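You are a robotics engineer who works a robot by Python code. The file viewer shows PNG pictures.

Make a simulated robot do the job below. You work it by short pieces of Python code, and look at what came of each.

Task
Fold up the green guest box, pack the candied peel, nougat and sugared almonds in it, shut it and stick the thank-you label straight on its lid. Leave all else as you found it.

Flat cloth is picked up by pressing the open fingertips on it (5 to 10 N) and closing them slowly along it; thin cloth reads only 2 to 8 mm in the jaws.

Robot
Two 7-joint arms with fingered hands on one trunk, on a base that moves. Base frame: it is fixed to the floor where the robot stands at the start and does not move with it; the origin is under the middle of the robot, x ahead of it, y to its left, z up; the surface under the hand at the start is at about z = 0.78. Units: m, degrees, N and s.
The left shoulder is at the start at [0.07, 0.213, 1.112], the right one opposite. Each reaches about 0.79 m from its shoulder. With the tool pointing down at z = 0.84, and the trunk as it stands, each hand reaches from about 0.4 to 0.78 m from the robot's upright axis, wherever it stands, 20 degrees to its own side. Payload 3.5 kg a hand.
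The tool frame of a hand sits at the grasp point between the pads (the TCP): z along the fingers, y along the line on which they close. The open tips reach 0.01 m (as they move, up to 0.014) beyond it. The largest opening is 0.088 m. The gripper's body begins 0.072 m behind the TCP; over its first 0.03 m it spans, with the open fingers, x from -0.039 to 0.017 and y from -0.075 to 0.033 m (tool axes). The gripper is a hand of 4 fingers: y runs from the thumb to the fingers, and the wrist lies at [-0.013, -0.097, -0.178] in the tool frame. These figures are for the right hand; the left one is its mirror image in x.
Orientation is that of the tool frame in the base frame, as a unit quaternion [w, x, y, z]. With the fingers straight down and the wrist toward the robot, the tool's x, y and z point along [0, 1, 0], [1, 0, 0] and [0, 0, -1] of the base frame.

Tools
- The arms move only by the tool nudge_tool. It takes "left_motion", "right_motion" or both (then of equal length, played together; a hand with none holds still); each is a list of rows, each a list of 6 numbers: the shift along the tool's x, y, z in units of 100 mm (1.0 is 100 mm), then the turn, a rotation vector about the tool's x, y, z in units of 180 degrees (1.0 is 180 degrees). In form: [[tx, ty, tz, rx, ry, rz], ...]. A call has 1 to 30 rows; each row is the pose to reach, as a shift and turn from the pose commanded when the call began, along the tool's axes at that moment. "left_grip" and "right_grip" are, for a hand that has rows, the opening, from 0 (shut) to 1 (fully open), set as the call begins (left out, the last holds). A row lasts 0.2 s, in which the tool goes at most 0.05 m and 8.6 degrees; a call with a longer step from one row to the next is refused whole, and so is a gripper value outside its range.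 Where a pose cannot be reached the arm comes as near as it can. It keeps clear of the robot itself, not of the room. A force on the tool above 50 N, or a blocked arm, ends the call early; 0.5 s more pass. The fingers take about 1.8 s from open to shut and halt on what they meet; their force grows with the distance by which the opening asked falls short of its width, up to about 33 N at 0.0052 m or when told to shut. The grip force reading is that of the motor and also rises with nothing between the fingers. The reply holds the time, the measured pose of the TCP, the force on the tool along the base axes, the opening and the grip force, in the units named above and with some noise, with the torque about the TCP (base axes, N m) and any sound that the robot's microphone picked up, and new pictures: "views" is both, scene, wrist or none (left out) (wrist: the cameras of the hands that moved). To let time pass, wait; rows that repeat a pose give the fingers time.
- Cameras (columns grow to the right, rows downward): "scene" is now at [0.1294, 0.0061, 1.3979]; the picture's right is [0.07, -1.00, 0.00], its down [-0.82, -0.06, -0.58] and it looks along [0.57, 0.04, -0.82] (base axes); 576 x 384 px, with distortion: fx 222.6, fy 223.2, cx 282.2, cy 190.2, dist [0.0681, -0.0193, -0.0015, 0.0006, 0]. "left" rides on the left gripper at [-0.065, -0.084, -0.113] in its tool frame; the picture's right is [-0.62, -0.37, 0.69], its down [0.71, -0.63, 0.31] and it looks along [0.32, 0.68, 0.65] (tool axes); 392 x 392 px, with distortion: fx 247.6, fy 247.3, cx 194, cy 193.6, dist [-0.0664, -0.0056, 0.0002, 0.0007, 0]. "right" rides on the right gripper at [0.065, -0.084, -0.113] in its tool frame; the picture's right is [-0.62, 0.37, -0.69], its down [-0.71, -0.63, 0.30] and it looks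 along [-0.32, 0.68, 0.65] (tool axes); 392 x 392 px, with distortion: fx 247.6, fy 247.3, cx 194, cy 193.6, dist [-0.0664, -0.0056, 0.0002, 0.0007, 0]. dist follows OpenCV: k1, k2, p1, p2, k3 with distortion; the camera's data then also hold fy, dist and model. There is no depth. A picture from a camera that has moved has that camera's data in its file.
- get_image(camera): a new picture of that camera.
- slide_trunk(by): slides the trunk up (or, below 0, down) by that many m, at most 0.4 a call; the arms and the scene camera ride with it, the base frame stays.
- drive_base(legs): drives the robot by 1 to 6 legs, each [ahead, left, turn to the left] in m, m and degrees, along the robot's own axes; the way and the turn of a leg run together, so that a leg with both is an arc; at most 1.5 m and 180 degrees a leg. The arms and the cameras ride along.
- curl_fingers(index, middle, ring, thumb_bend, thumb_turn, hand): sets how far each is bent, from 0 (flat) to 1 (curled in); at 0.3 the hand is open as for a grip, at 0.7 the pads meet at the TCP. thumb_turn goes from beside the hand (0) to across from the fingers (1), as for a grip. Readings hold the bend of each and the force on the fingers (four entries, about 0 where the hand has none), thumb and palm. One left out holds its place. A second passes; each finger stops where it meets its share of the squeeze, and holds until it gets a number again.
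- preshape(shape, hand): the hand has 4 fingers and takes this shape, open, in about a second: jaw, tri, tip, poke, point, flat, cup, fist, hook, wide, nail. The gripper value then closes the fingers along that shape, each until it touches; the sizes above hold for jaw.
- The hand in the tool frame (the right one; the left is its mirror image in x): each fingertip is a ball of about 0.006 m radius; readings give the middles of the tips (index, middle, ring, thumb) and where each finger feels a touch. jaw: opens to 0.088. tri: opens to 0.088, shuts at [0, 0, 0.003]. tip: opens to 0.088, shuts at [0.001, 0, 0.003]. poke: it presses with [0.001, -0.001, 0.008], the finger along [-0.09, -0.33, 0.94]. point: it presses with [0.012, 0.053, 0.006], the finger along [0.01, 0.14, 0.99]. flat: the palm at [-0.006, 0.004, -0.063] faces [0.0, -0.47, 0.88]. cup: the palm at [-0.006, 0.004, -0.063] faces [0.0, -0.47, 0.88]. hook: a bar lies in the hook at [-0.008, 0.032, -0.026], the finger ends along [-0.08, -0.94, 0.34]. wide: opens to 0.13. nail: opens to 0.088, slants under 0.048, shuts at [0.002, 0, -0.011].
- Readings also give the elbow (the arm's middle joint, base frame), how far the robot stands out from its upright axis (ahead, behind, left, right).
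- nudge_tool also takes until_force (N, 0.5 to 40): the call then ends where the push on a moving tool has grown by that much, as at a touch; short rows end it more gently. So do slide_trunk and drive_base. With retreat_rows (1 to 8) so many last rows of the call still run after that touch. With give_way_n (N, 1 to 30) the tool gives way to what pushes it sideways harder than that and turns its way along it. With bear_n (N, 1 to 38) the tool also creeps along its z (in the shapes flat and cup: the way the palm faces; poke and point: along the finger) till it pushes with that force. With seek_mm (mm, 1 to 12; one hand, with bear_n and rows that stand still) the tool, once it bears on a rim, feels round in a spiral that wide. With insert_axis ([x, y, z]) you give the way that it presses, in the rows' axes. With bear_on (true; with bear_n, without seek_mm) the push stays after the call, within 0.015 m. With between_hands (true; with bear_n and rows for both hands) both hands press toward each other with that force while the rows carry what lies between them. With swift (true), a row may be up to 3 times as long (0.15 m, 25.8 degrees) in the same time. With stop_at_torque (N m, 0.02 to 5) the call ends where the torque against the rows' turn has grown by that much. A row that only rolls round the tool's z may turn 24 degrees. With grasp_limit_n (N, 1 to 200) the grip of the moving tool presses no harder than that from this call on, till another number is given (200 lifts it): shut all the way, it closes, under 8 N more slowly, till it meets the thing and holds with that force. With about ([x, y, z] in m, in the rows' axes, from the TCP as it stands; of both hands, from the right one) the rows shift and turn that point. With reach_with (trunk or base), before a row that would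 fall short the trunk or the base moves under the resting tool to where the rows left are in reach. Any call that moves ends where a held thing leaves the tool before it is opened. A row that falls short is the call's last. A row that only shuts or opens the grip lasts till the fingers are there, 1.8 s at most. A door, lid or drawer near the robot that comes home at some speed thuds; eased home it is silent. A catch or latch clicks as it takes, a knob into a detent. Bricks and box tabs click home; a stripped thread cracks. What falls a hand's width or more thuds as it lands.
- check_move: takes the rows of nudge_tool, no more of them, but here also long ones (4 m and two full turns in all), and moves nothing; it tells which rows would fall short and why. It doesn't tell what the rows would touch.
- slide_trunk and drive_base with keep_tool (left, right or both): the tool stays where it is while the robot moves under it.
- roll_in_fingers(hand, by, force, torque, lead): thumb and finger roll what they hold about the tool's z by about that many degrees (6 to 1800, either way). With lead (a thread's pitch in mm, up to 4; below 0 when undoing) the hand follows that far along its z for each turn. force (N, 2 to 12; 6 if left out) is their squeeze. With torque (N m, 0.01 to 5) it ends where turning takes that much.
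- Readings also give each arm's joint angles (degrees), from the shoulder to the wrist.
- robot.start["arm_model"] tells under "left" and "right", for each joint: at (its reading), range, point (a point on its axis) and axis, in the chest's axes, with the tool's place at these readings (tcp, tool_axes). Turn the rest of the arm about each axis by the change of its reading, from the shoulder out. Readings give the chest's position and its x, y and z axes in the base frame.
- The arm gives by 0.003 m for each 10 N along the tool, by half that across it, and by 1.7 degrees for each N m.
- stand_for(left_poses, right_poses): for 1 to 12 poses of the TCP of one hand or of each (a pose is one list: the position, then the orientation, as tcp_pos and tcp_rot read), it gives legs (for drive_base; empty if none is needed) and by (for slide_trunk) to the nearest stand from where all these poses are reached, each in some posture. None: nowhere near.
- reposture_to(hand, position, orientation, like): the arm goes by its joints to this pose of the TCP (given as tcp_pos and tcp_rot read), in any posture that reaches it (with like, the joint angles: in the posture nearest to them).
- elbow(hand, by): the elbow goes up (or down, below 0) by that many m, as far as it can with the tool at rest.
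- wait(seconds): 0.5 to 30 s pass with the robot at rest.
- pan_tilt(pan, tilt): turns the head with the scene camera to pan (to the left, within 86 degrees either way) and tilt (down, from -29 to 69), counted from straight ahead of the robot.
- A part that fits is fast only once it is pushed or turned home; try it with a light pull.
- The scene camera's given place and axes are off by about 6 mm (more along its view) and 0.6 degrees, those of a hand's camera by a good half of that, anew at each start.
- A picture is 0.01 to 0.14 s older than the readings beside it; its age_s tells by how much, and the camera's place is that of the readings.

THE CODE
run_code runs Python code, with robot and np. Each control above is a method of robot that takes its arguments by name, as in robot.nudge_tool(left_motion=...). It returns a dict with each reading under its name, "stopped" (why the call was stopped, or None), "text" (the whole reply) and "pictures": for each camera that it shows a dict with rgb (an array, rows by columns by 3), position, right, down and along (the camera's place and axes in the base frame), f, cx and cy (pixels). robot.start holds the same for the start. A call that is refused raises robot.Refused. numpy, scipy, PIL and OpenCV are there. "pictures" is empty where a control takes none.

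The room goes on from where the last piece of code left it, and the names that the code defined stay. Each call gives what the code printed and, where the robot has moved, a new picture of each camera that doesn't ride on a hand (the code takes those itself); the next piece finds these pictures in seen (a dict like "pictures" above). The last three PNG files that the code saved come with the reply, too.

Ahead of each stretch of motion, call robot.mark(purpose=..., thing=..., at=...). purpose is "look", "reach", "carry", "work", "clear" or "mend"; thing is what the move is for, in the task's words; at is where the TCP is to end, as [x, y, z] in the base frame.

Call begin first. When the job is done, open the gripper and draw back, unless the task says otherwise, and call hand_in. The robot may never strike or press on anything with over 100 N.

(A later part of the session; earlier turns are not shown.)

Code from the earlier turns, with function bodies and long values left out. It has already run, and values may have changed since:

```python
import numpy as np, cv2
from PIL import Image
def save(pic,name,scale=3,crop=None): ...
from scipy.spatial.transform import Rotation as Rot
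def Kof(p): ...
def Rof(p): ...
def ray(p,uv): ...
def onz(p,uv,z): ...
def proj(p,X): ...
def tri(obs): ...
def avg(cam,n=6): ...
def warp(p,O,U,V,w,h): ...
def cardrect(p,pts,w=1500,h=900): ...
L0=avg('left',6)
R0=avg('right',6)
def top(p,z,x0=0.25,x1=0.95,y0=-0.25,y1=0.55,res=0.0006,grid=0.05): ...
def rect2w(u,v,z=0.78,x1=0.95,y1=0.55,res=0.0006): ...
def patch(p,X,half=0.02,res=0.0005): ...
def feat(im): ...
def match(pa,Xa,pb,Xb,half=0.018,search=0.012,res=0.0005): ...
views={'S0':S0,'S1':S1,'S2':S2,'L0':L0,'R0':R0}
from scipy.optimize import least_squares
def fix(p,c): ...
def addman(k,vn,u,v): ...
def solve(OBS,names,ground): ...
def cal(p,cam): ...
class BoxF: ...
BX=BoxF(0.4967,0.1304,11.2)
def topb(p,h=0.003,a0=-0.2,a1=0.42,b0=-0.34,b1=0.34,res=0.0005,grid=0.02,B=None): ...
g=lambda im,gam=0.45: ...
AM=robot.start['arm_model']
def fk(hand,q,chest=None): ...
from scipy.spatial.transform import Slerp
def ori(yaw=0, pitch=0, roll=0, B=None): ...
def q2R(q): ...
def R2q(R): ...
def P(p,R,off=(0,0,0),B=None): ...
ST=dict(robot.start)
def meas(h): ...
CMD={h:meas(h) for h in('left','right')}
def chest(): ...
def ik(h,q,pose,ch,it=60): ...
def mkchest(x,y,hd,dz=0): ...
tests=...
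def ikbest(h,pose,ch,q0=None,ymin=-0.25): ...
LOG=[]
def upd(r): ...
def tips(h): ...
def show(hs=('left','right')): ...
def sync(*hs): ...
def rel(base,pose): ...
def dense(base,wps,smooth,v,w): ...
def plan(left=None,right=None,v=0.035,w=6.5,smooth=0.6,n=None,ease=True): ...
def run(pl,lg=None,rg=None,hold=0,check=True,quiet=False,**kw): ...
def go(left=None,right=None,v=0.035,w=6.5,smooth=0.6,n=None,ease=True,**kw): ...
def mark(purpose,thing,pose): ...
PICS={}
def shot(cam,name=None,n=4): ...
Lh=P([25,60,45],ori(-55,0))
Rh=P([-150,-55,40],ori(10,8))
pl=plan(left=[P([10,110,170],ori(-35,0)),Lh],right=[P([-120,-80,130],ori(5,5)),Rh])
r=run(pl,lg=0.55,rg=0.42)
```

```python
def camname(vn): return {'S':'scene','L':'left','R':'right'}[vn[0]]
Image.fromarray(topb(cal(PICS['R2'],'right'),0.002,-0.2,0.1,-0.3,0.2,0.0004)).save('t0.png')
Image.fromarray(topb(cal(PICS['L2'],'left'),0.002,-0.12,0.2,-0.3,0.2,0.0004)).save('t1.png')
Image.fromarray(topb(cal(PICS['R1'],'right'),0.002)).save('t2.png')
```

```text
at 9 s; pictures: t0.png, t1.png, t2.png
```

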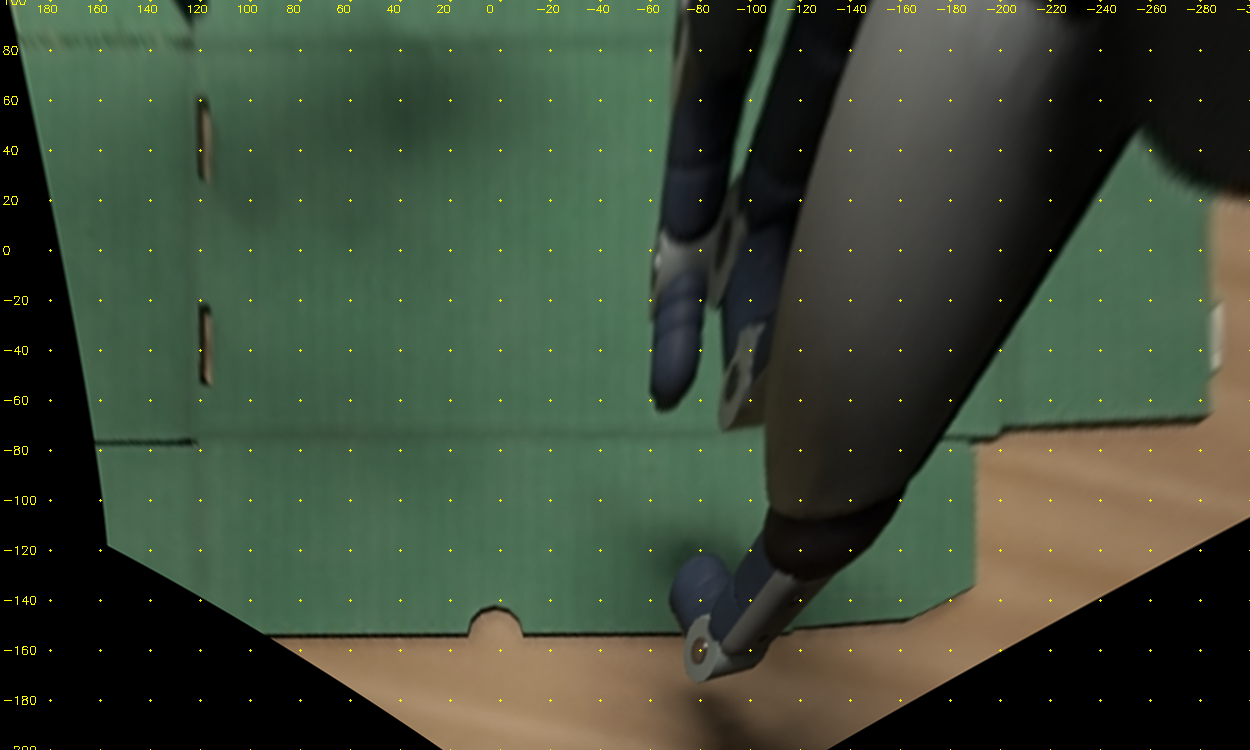

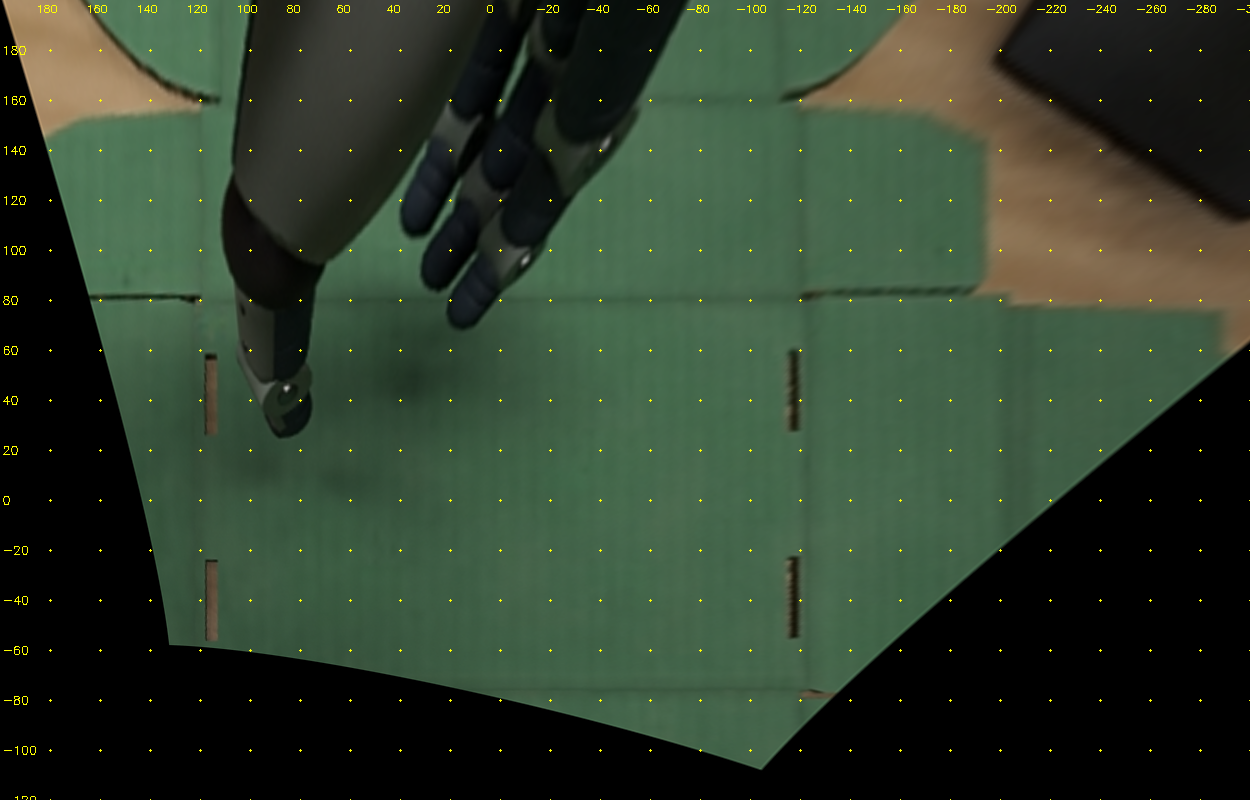

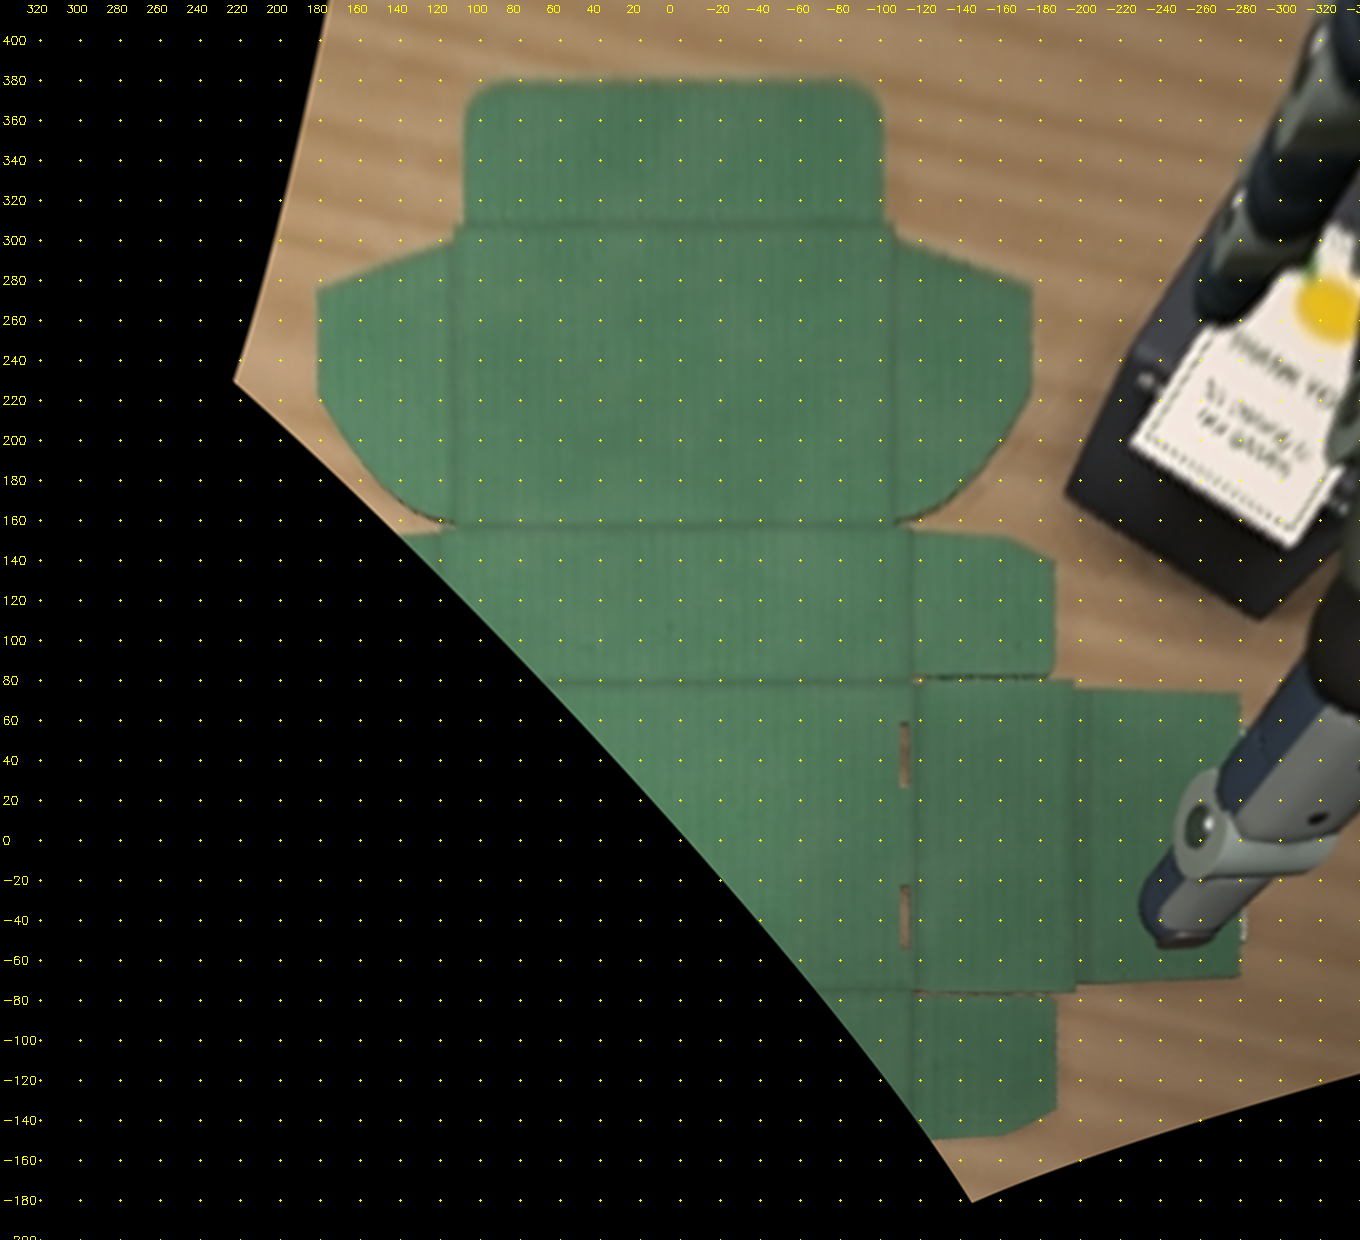

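```python
Lh=P([25,60,17],ori(-55,0))
mark('reach','green guest box floor',P([25,60,14],ori(-55,0)))
r=go(left=[Lh],v=0.015,quiet=True)
r=run({'left':[Lh]*7},bear_n=7,bear_on=True)
print(r['text'])
```

```text
t 11.8 stopped: None
  !! ["left joints allow a turn about the tool's z of: [60.0, -90.0]"]
  left tcp [23.9 59.5 13. ] F [-0.7  0.5  7.2] w 0.0481 ff [1.1, 0.7, 0.0, 0.1, 5.1, 0.1] q [102.  11.  45.  78.  15.  -4. -63.] elb [0.27 0.41 1.15]
     tips [[36.8, 31.8, 9.9], [49.0, 40.2, 9.6], [60.8, 47.4, 13.3], [5.7, 84.9, 11.0]]
time_s: 11.8
left_tcp_pos: [0.5086, 0.1934, 0.793]
left_tcp_rot: [0.002, 0.919, 0.393, 0.001]
left_ft_force: [-0.8, 0.4, 7.2]
left_mean force: [-0.35, 0.28, 4.2]
left_still pressing with: 7
left_ft_torque: [0.05, 0.09, 0.02]
left_grip_width: 0.0481
left_gripper_force: 0.0
left_shape: jaw
left_bend: [0.48, 0.48, 0.48, 0.48, 1.0]
left_finger forces: [1.1, 0.7, 0.0, 0.1, 5.1, 0.1]
left_fingertips: [[-0.0054, 0.03, 0.0032], [0.0094, 0.0302, 0.0035], [0.0232, 0.0311, -0.0002], [-0.0003, -0.0313, 0.0019]]
left_touch: [[-0.0073, 0.0317, 0.0102], [0.0061, 0.0297, 0.0099], -, [-0.003, -0.035, 0.008]]
left_joint angles: [101.9, 11.1, 45.1, 78.5, 15.1, -3.7, -62.9]
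left_elbow: [0.267, 0.4145, 1.1541]
right_tcp_pos: [0.3588, 0.0494, 0.8211]
right_tcp_rot: [0.039, 0.564, 0.823, 0.056]
right_ft_force: [-0.6, 0.1, 0.4]
right_mean force: [-0.12, 0.05, -0.08]
right_ft_torque: [0.0, -0.03, 0.03]
right_grip_width: 0.0385
right_gripper_force: 0.0
right_shape: nail
right_bend: [0.61, 0.93, 0.95, 0.39, 1.0]
right_finger forces: [0.1, 0.1, 0.1, 0.0, 0.0, 0.0]
right_fingertips: [[0.0006, 0.024, -0.0105], [-0.0069, -0.0035, -0.0393], [-0.0212, -0.0066, -0.0451], [0.0008, -0.0265, -0.0109]]
right_joint angles: [128.7, 3.6, 11.8, 137.8, 1.4, 52.2, -14.2]
right_elbow: [0.2749, -0.061, 1.2733]
left joints allow a turn about the tool's z of: [60.0, -90.0]
trunk travel left (down, up): [-0.675, 0.165]
robot x, y, heading: [-0.0661, 0.1295, 6.1]
stands out: [0.637, 0.265, 0.324, 0.282]
chest position: [-0.0632, 0.1299, 1.1113]
chest axes: [[0.9943, 0.1068, -0.0025], [-0.1068, 0.9943, 0.0001], [0.0025, 0.0002, 1.0]]
head pan, tilt: [14.0, 58.1]
at 12 s; pictures: scene
```

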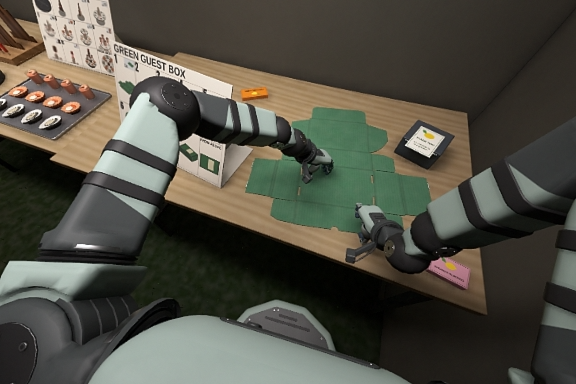

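```python
def toolcam(p,h,cam):
    q=cal(p,cam); pos,R=meas(h); q=dict(q)
    q['position']=R.T@(q['position']-pos)
    for k in('right','down','along'): q[k]=R.T@q[k]
    return q
Rn=shot('right','R3',6); tc=toolcam(Rn,'right','right'); print(tc['position'])
im=warp(tc,[0.003,-0.08,-0.08],[0,0.14,0],[0,0,0.1],1400,1000).copy()
im=g(im,0.6).copy()
for y in range(-80,61,10):
    for z in range(-80,21,10): cv2.circle(im,((y+80)*10,(z+80)*10),2,(255,255,0),-1)
    cv2.putText(im,str(y),((y+80)*10-10,15),0,0.5,(255,255,0),1)
for z in range(-80,21,10): cv2.putText(im,str(z),(2,(z+80)*10+4),0,0.5,(255,255,0),1)
for t in ST['right_fingertips']: cv2.circle(im,(int((t[1]*1000+80)*10),int((t[2]*1000+80)*10)),60,(255,0,0),1)
Image.fromarray(im).save('t0.png')
save(g(PICS['L2']['rgb'][:,:],0.6),'t1.png',6,(170,230,290,330))
save(g(PICS['R2']['rgb'][:,:],0.6),'t2.png',8,(140,0,290,100))
```

```text
[ 0.06074283 -0.08439271 -0.11254467]
at 12 s; pictures: t0.png, t1.png, t2.png
```

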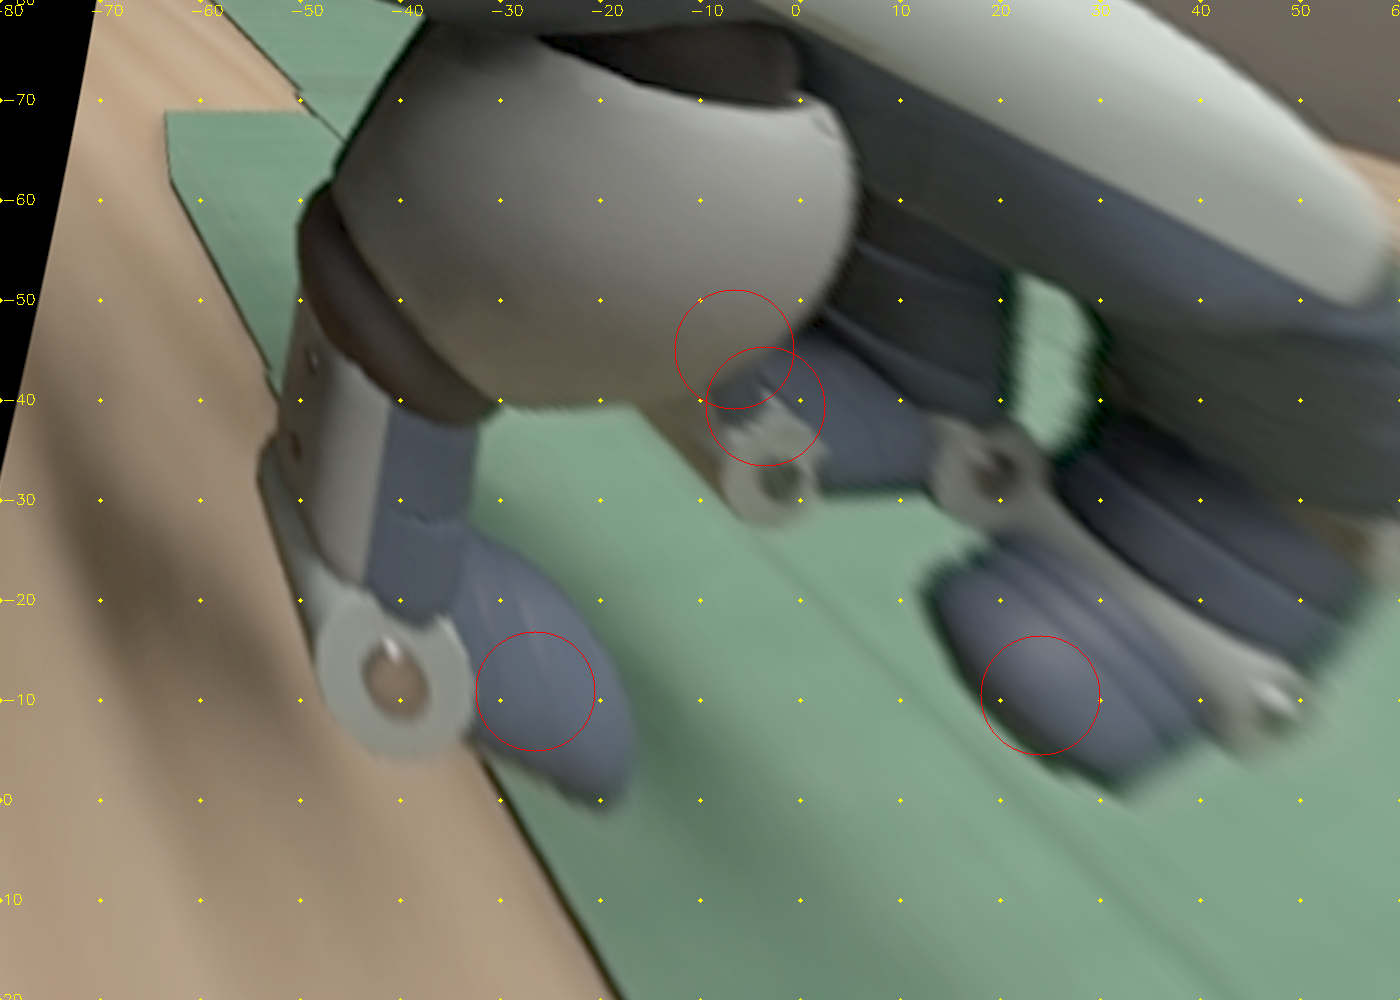

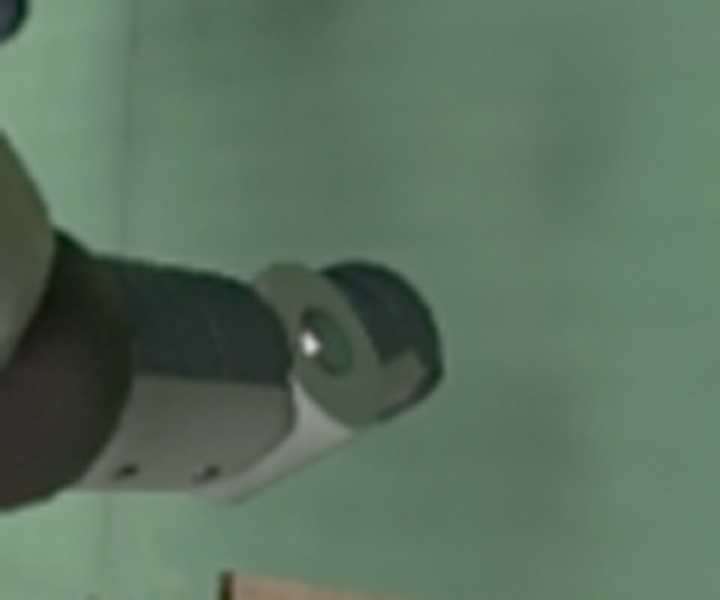

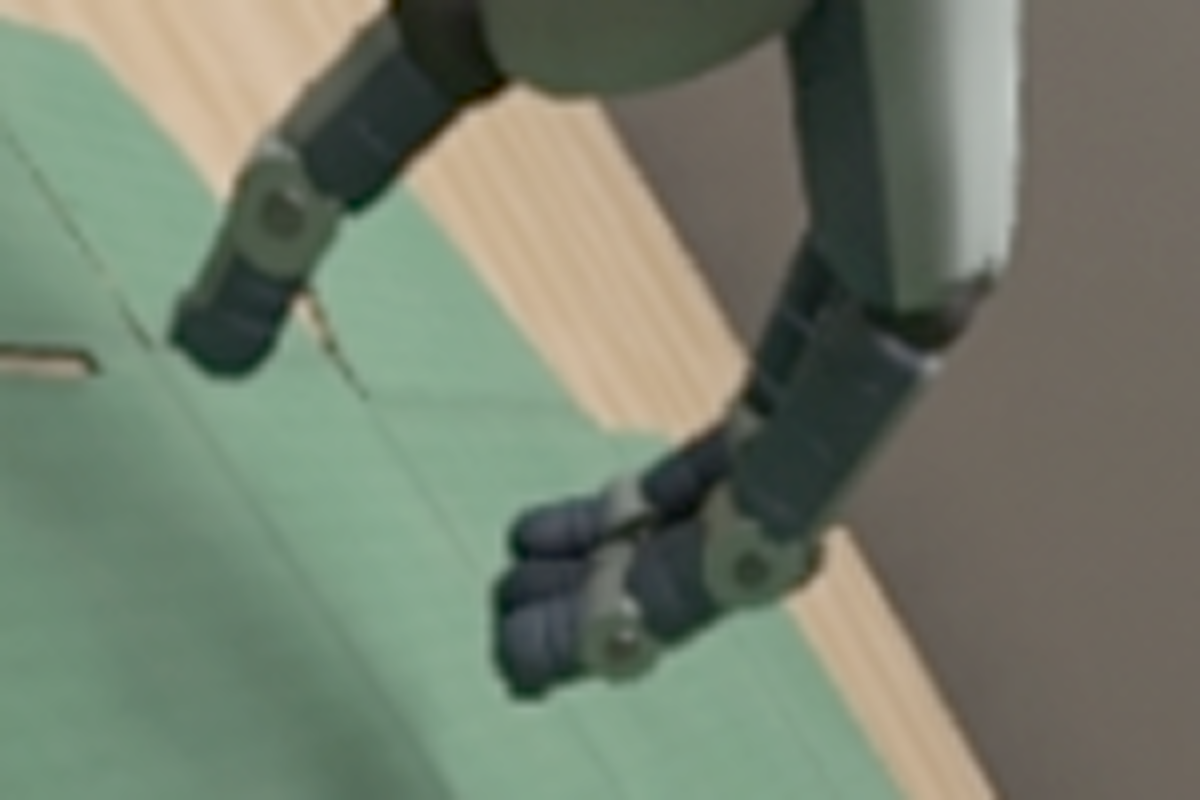

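```python
BX=BoxF(0.4967+0.001,0.1304+0.0002,11.2,0.782)
NAIL=(0.8,-24,-2.5)
Rf=ori(5,8)
mark('reach','green guest box front wall',P([-163,-50,0],Rf,NAIL))
r=go(right=[P([-163,-50,10],Rf,NAIL)],v=0.02,quiet=True)
r=go(right=[P([-163,-50,-4],Rf,NAIL)],v=0.002,ease=False,until_force=1.5)
def pt(h,off): p,R=meas(h); return (BX.b(p+R@np.array(off)/1000)*1000).round(1)
print(pt('right',NAIL),ST.get('right_touch'),ST['right_fingertips'])
save(g(shot('right','R4')['rgb'],0.7),'r.png',6,(100,220,260,350))
```

```text
t 14.7 stopped: None
  !! ["right joints allow a turn about the tool's z of: [0.0, 0.0]"]
  right tcp [-140.4  -47.3   -1.3] F [ 0.3 -0.3 -0.1] w 0.0385 ff [0.0, 0.0, 0.1, 0.1, 0.0, 0.0] q [120.  -4.  14. 131.  13.  56.   4.] elb [ 0.29 -0.02  1.23]
     tips [[-118.2, -44.8, 12.5], [-148.7, -55.3, 37.1], [-151.3, -69.9, 42.3], [-168.1, -49.1, 5.7]]
[-164.5  -48.7   -2.2] None [[0.0006, 0.024, -0.0105], [-0.0069, -0.0035, -0.0393], [-0.0212, -0.0066, -0.0451], [0.0008, -0.0265, -0.0109]]
at 15 s; pictures: scene, r.png
```

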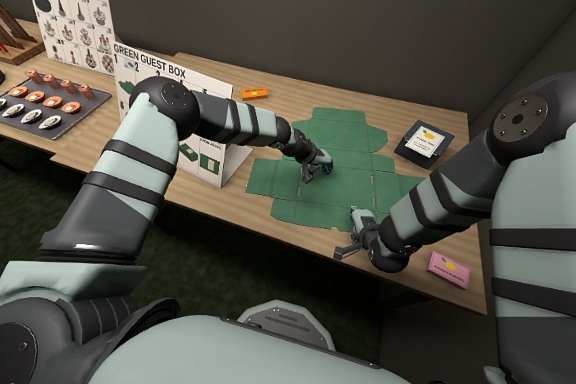

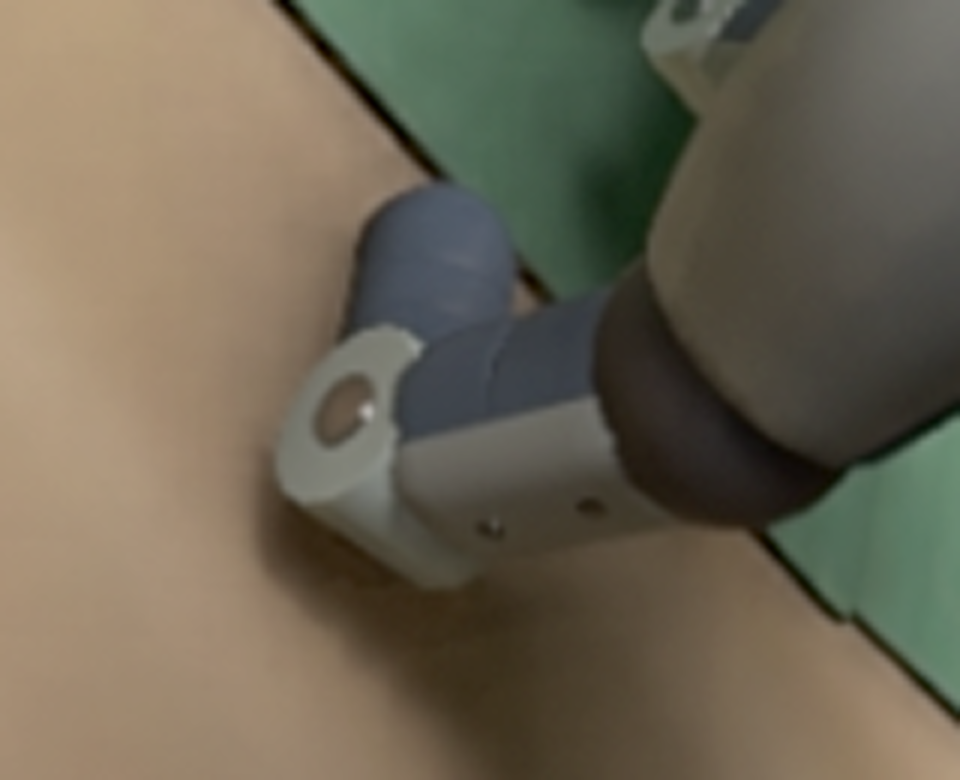

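```python
r=run({'right':[CMD['right']]*5},bear_n=2.5)
print(pt('right',NAIL),ST.get('right_touch'),ST['right_fingertips'],ST.get('right_mean force'),ST['left_ft_force'])
```

```text
t 16.3 stopped: None
  !! ["right joints allow a turn about the tool's z of: [0.0, 0.0]"]
  right tcp [-138.5  -47.7   -2.7] F [-0.1 -1.   1.1] w 0.0375 ff [0.1, 0.1, 0.1, 0.0, 1.5, 0.0] q [119.  -4.  14. 131.  13.  56.   3.] elb [ 0.29 -0.02  1.23]
     tips [[-116.4, -45.2, 11.1], [-146.9, -55.7, 35.7], [-149.4, -70.3, 40.9], [-164.8, -48.9, 4.5]]
[-162.6  -49.1   -3.6] [None, None, None, [-0.0011, -0.0265, -0.0052]] [[0.0006, 0.024, -0.0105], [-0.0069, -0.0035, -0.0393], [-0.0212, -0.0066, -0.0451], [0.0012, -0.025, -0.0109]] [-0.4, -0.1, 1.52] [0.8, -0.6, 8.1]
at 16 s; pictures: scene
```

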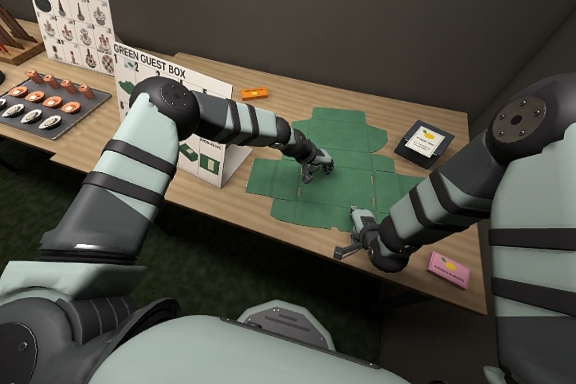

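```python
def tc_of(p,cam,pos,R):
    q=dict(cal(p,cam)); q['position']=R.T@(q['position']-pos)
    for k in('right','down','along'): q[k]=R.T@q[k]
    return q
a=cv2.resize(g(R0['rgb'],0.55)[285:335,110:170],None,fx=12,fy=12,interpolation=cv2.INTER_LANCZOS4)
b=cv2.resize(g(L0['rgb'],0.45)[295:345,215:275],None,fx=12,fy=12,interpolation=cv2.INTER_LANCZOS4)
Image.fromarray(np.hstack([a,b])).save('t0.png')
Rn=shot('right','R5',8); save(g(Rn['rgb'],0.55),'t1.png',4)
a=cv2.resize(g(R0['rgb'],0.45)[150:220,180:250],None,fx=12,fy=12,interpolation=cv2.INTER_LANCZOS4)
b=cv2.resize(g(PICS['L2']['rgb'],0.45)[180:250,140:210],None,fx=12,fy=12,interpolation=cv2.INTER_LANCZOS4)
Image.fromarray(np.hstack([a,b])).save('t2.png')
```

```text
at 16 s; pictures: t0.png, t1.png, t2.png
```

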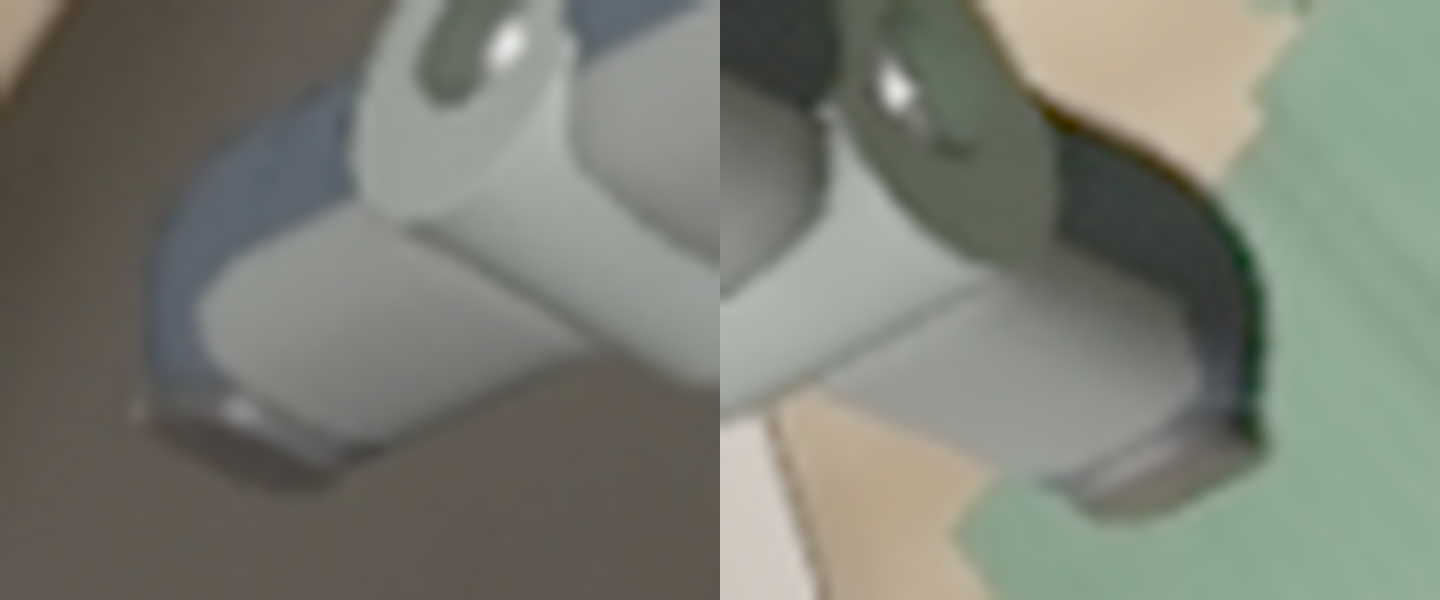

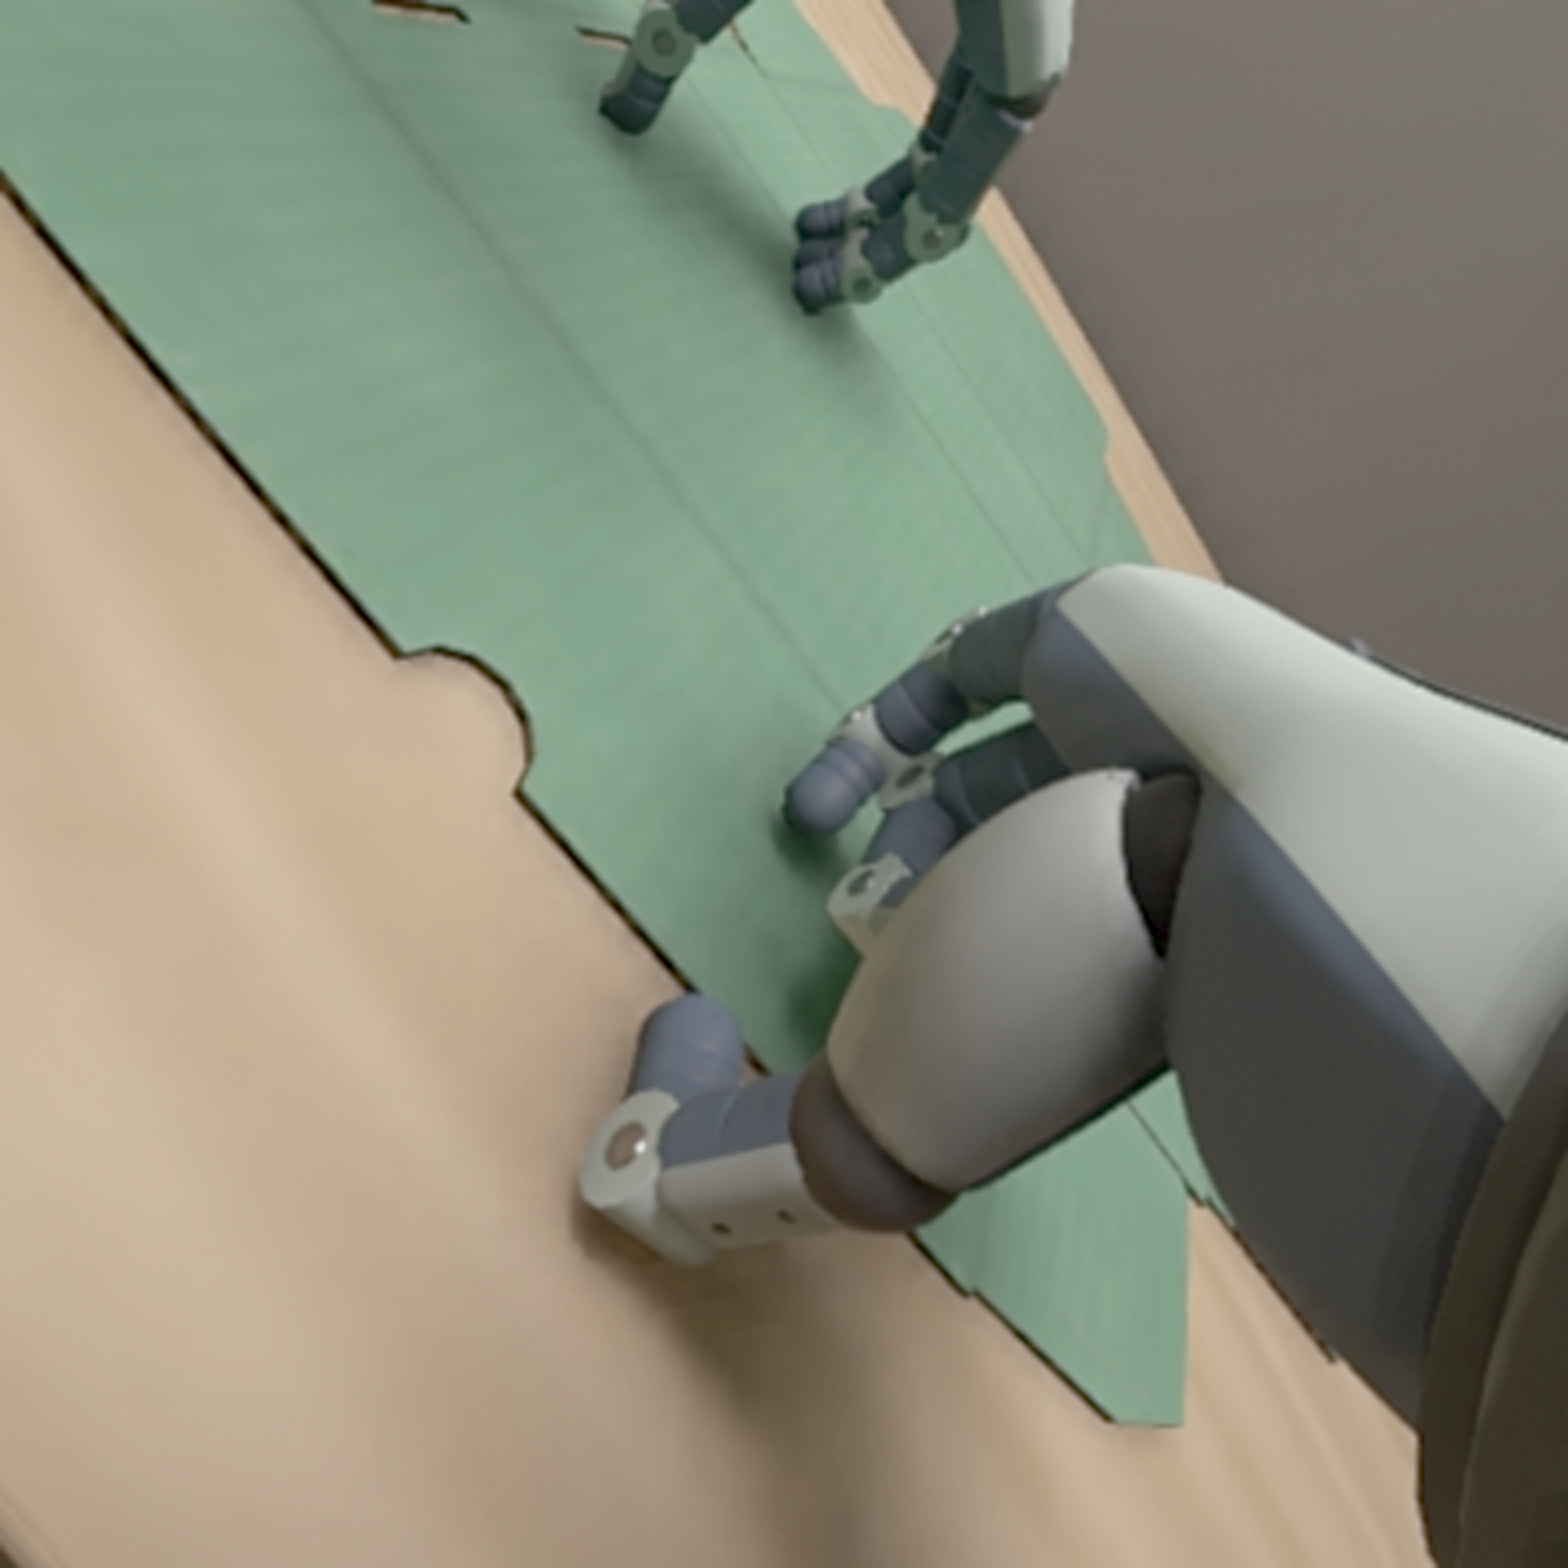

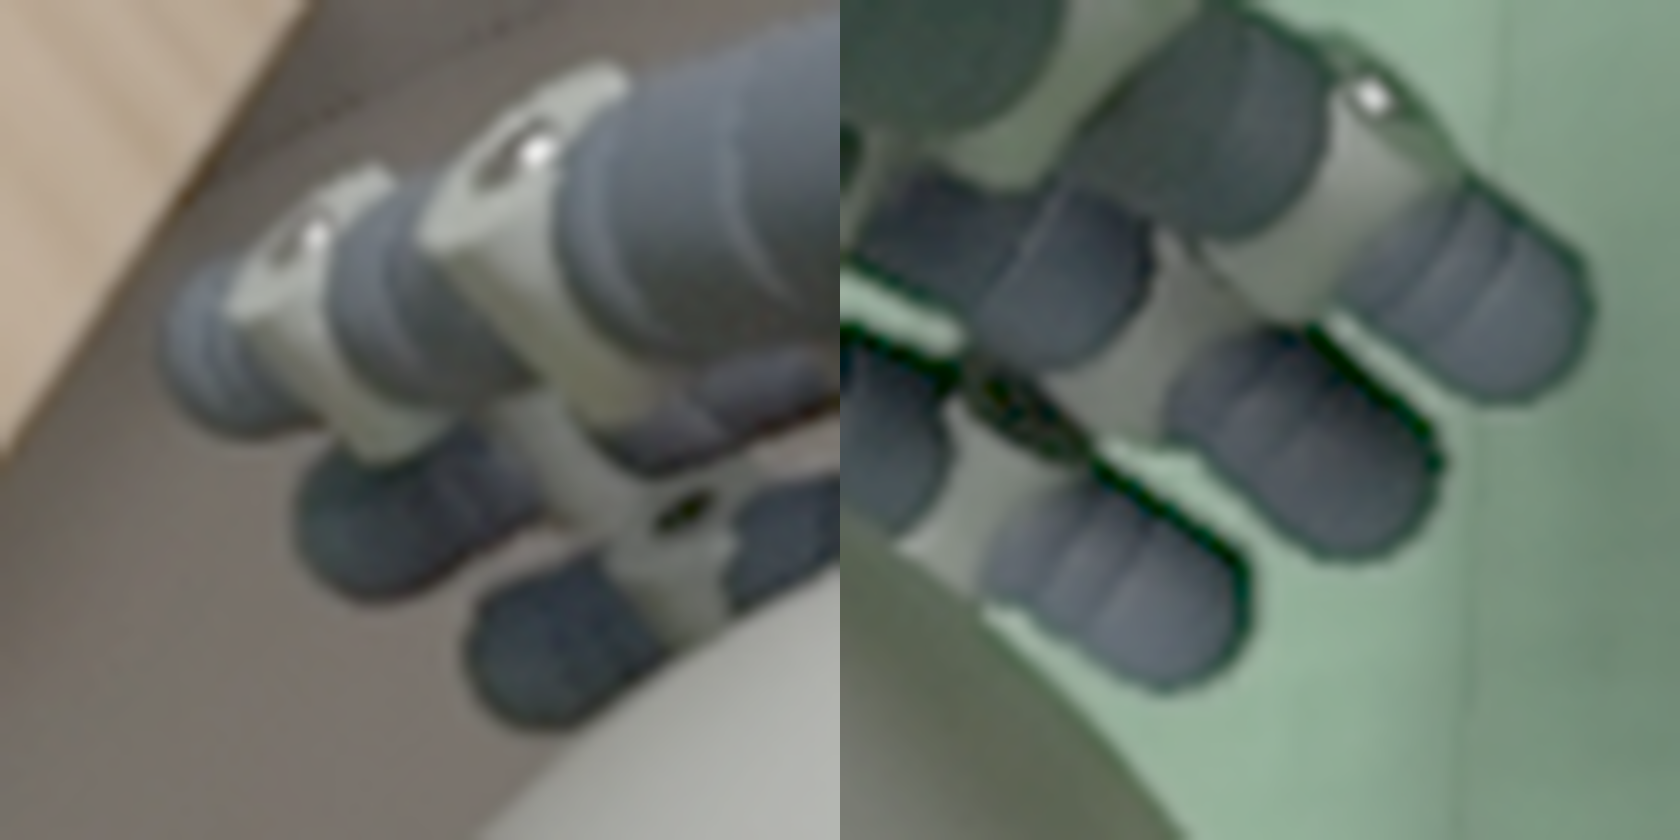

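```python
pl_,Rl_=meas('left')
q=tc_of(avg('right',16),'right',pl_,Rl_); print(q['position'])
im=g(warp(q,[-0.005,-0.06,-0.06],[0,0.13,0],[0,0,0.08],1560,960),0.55).copy()
for y in range(-60,71,10):
    for z in range(-60,21,10): cv2.circle(im,((y+60)*12,(z+60)*12),2,(255,255,0),-1)
for t in ST['left_fingertips']: cv2.circle(im,(int((t[1]*1000+60)*12),int((t[2]*1000+60)*12)),72,(255,0,0),1)
Image.fromarray(im).save('t0.png')
q=tc_of(R0,'right',np.array(robot.start['right_tcp_pos']),q2R(robot.start['right_tcp_rot']))
im=g(warp(q,[0.0,-0.08,-0.04],[0,0.06,0],[0,0,0.06],1200,1200),0.5).copy()
for y in range(-80,-19,10):
    for z in range(-40,21,10): cv2.circle(im,((y+80)*20,(z+40)*20),2,(255,255,0),-1)
cv2.circle(im,(600,824),120,(255,0,0),1)
Image.fromarray(im).save('t1.png')
```

```text
[-0.25167019 -0.10853218 -0.08639235]
at 16 s; pictures: t0.png, t1.png
```

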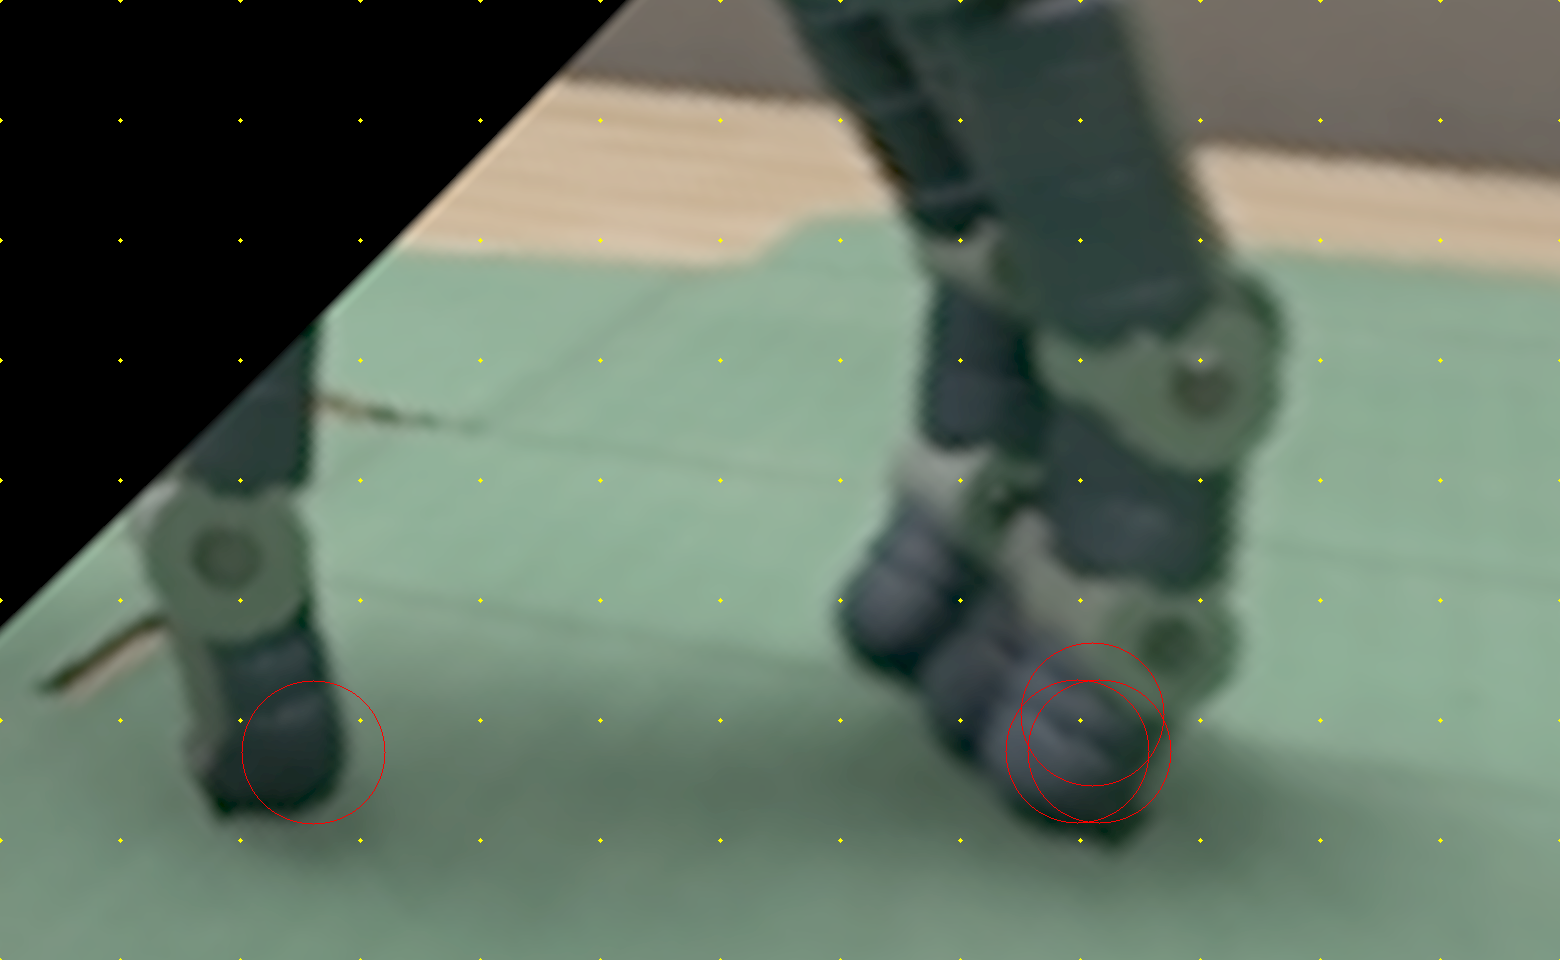

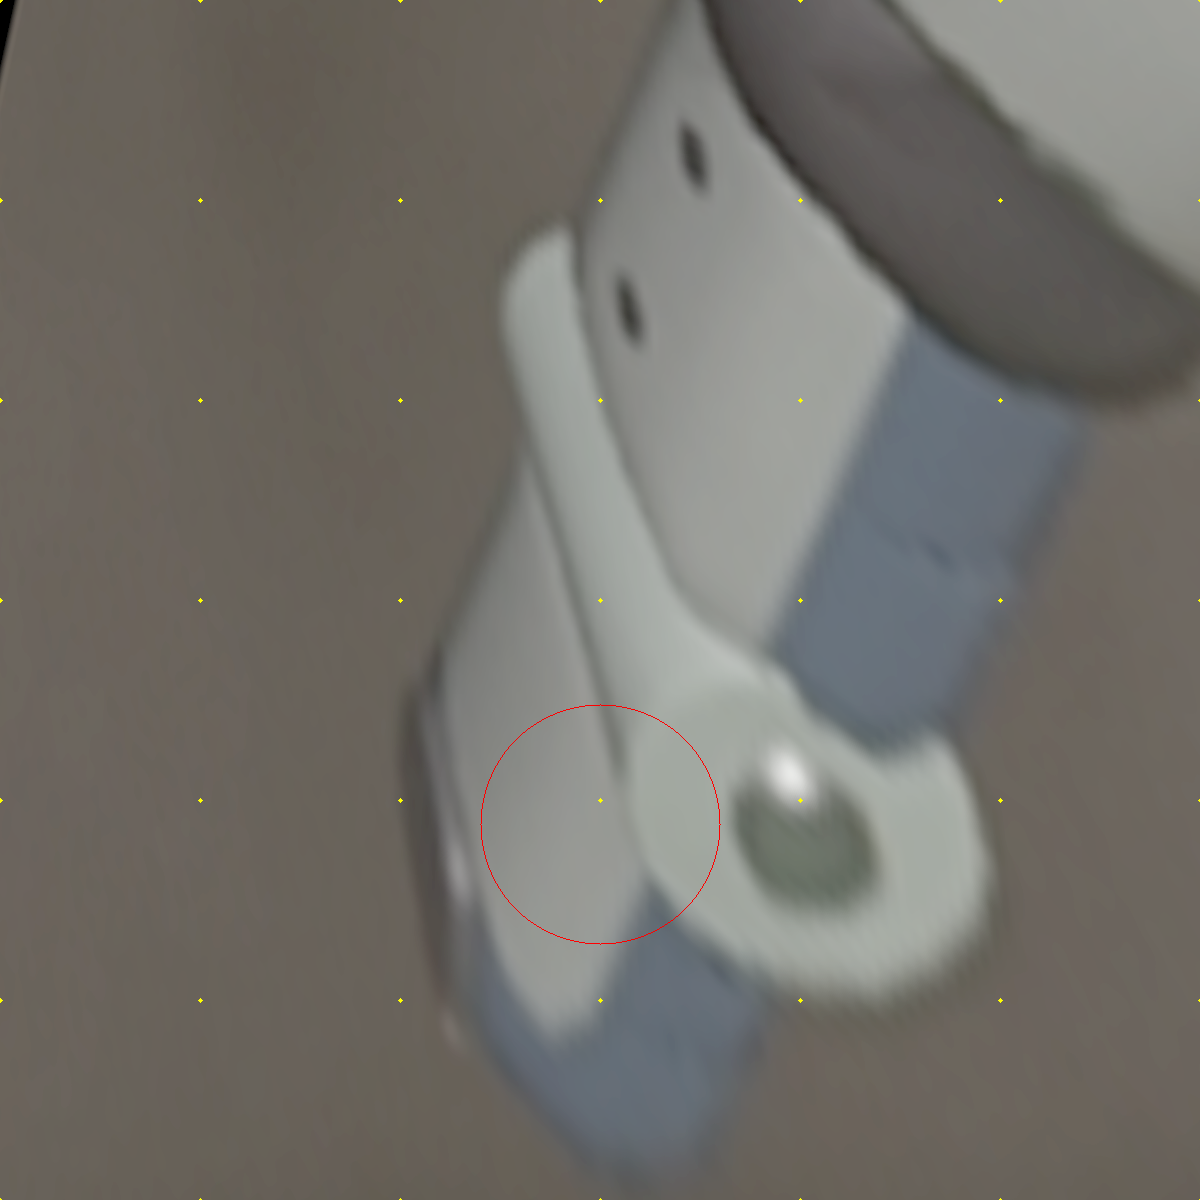

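```python
BX=BoxF(0.4977,0.1306,11.2,0.781)
def shifted(pose,d): return (pose[0]+BX.R@(np.array(d,float)/1000),pose[1])
def touch(h):
    p,R=meas(h); T=ST.get(h+'_touch') if (h+'_touch') in LOG[-1] else None
    return None if T is None else [None if t is None else (BX.b(p+R@np.array(t))*1000).round(1).tolist() for t in T]
base=CMD['right']
mark('work','green guest box front wall',shifted(base,[10,0,0]))
r=run({'right':[shifted(base,[d,0,0]) for d in (2,4,6,8,10)]},hold=2,bear_n=3)
print(touch('right'),ST['right_fingertips'],ST.get('right_touch'),ST.get('right_mean force'),ST.get('left_mean force'))
save(g(shot('right','R6')['rgb'],0.7),'r.png',6,(80,150,280,350))
```

```text
t 18.1 stopped: None
  !! ["right joints allow a turn about the tool's z of: [0.0, 0.0]"]
  right tcp [-130.8  -49.2   -2.6] F [-2.6  0.3  2.1] w 0.0375 ff [0.0, 0.1, 0.0, 0.0, 3.6, 0.0] q [120.  -3.  14. 129.  12.  53.   2.] elb [ 0.29 -0.02  1.23]
     tips [[-108.5, -46.7, 11.0], [-138.8, -57.0, 35.8], [-141.4, -71.6, 41.1], [-158.8, -50.8, 4.1]]
[None, None, None, [-154.8, -52.6, -1.1]] [[0.0006, 0.024, -0.0105], [-0.0069, -0.0035, -0.0393], [-0.0212, -0.0066, -0.0451], [0.001, -0.0269, -0.0104]] [None, None, None, [-0.0012, -0.0238, -0.0047]] [-3.08, -1.26, 2.0] [-0.53, 0.58, 7.58]
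at 18 s; pictures: scene, r.png
```

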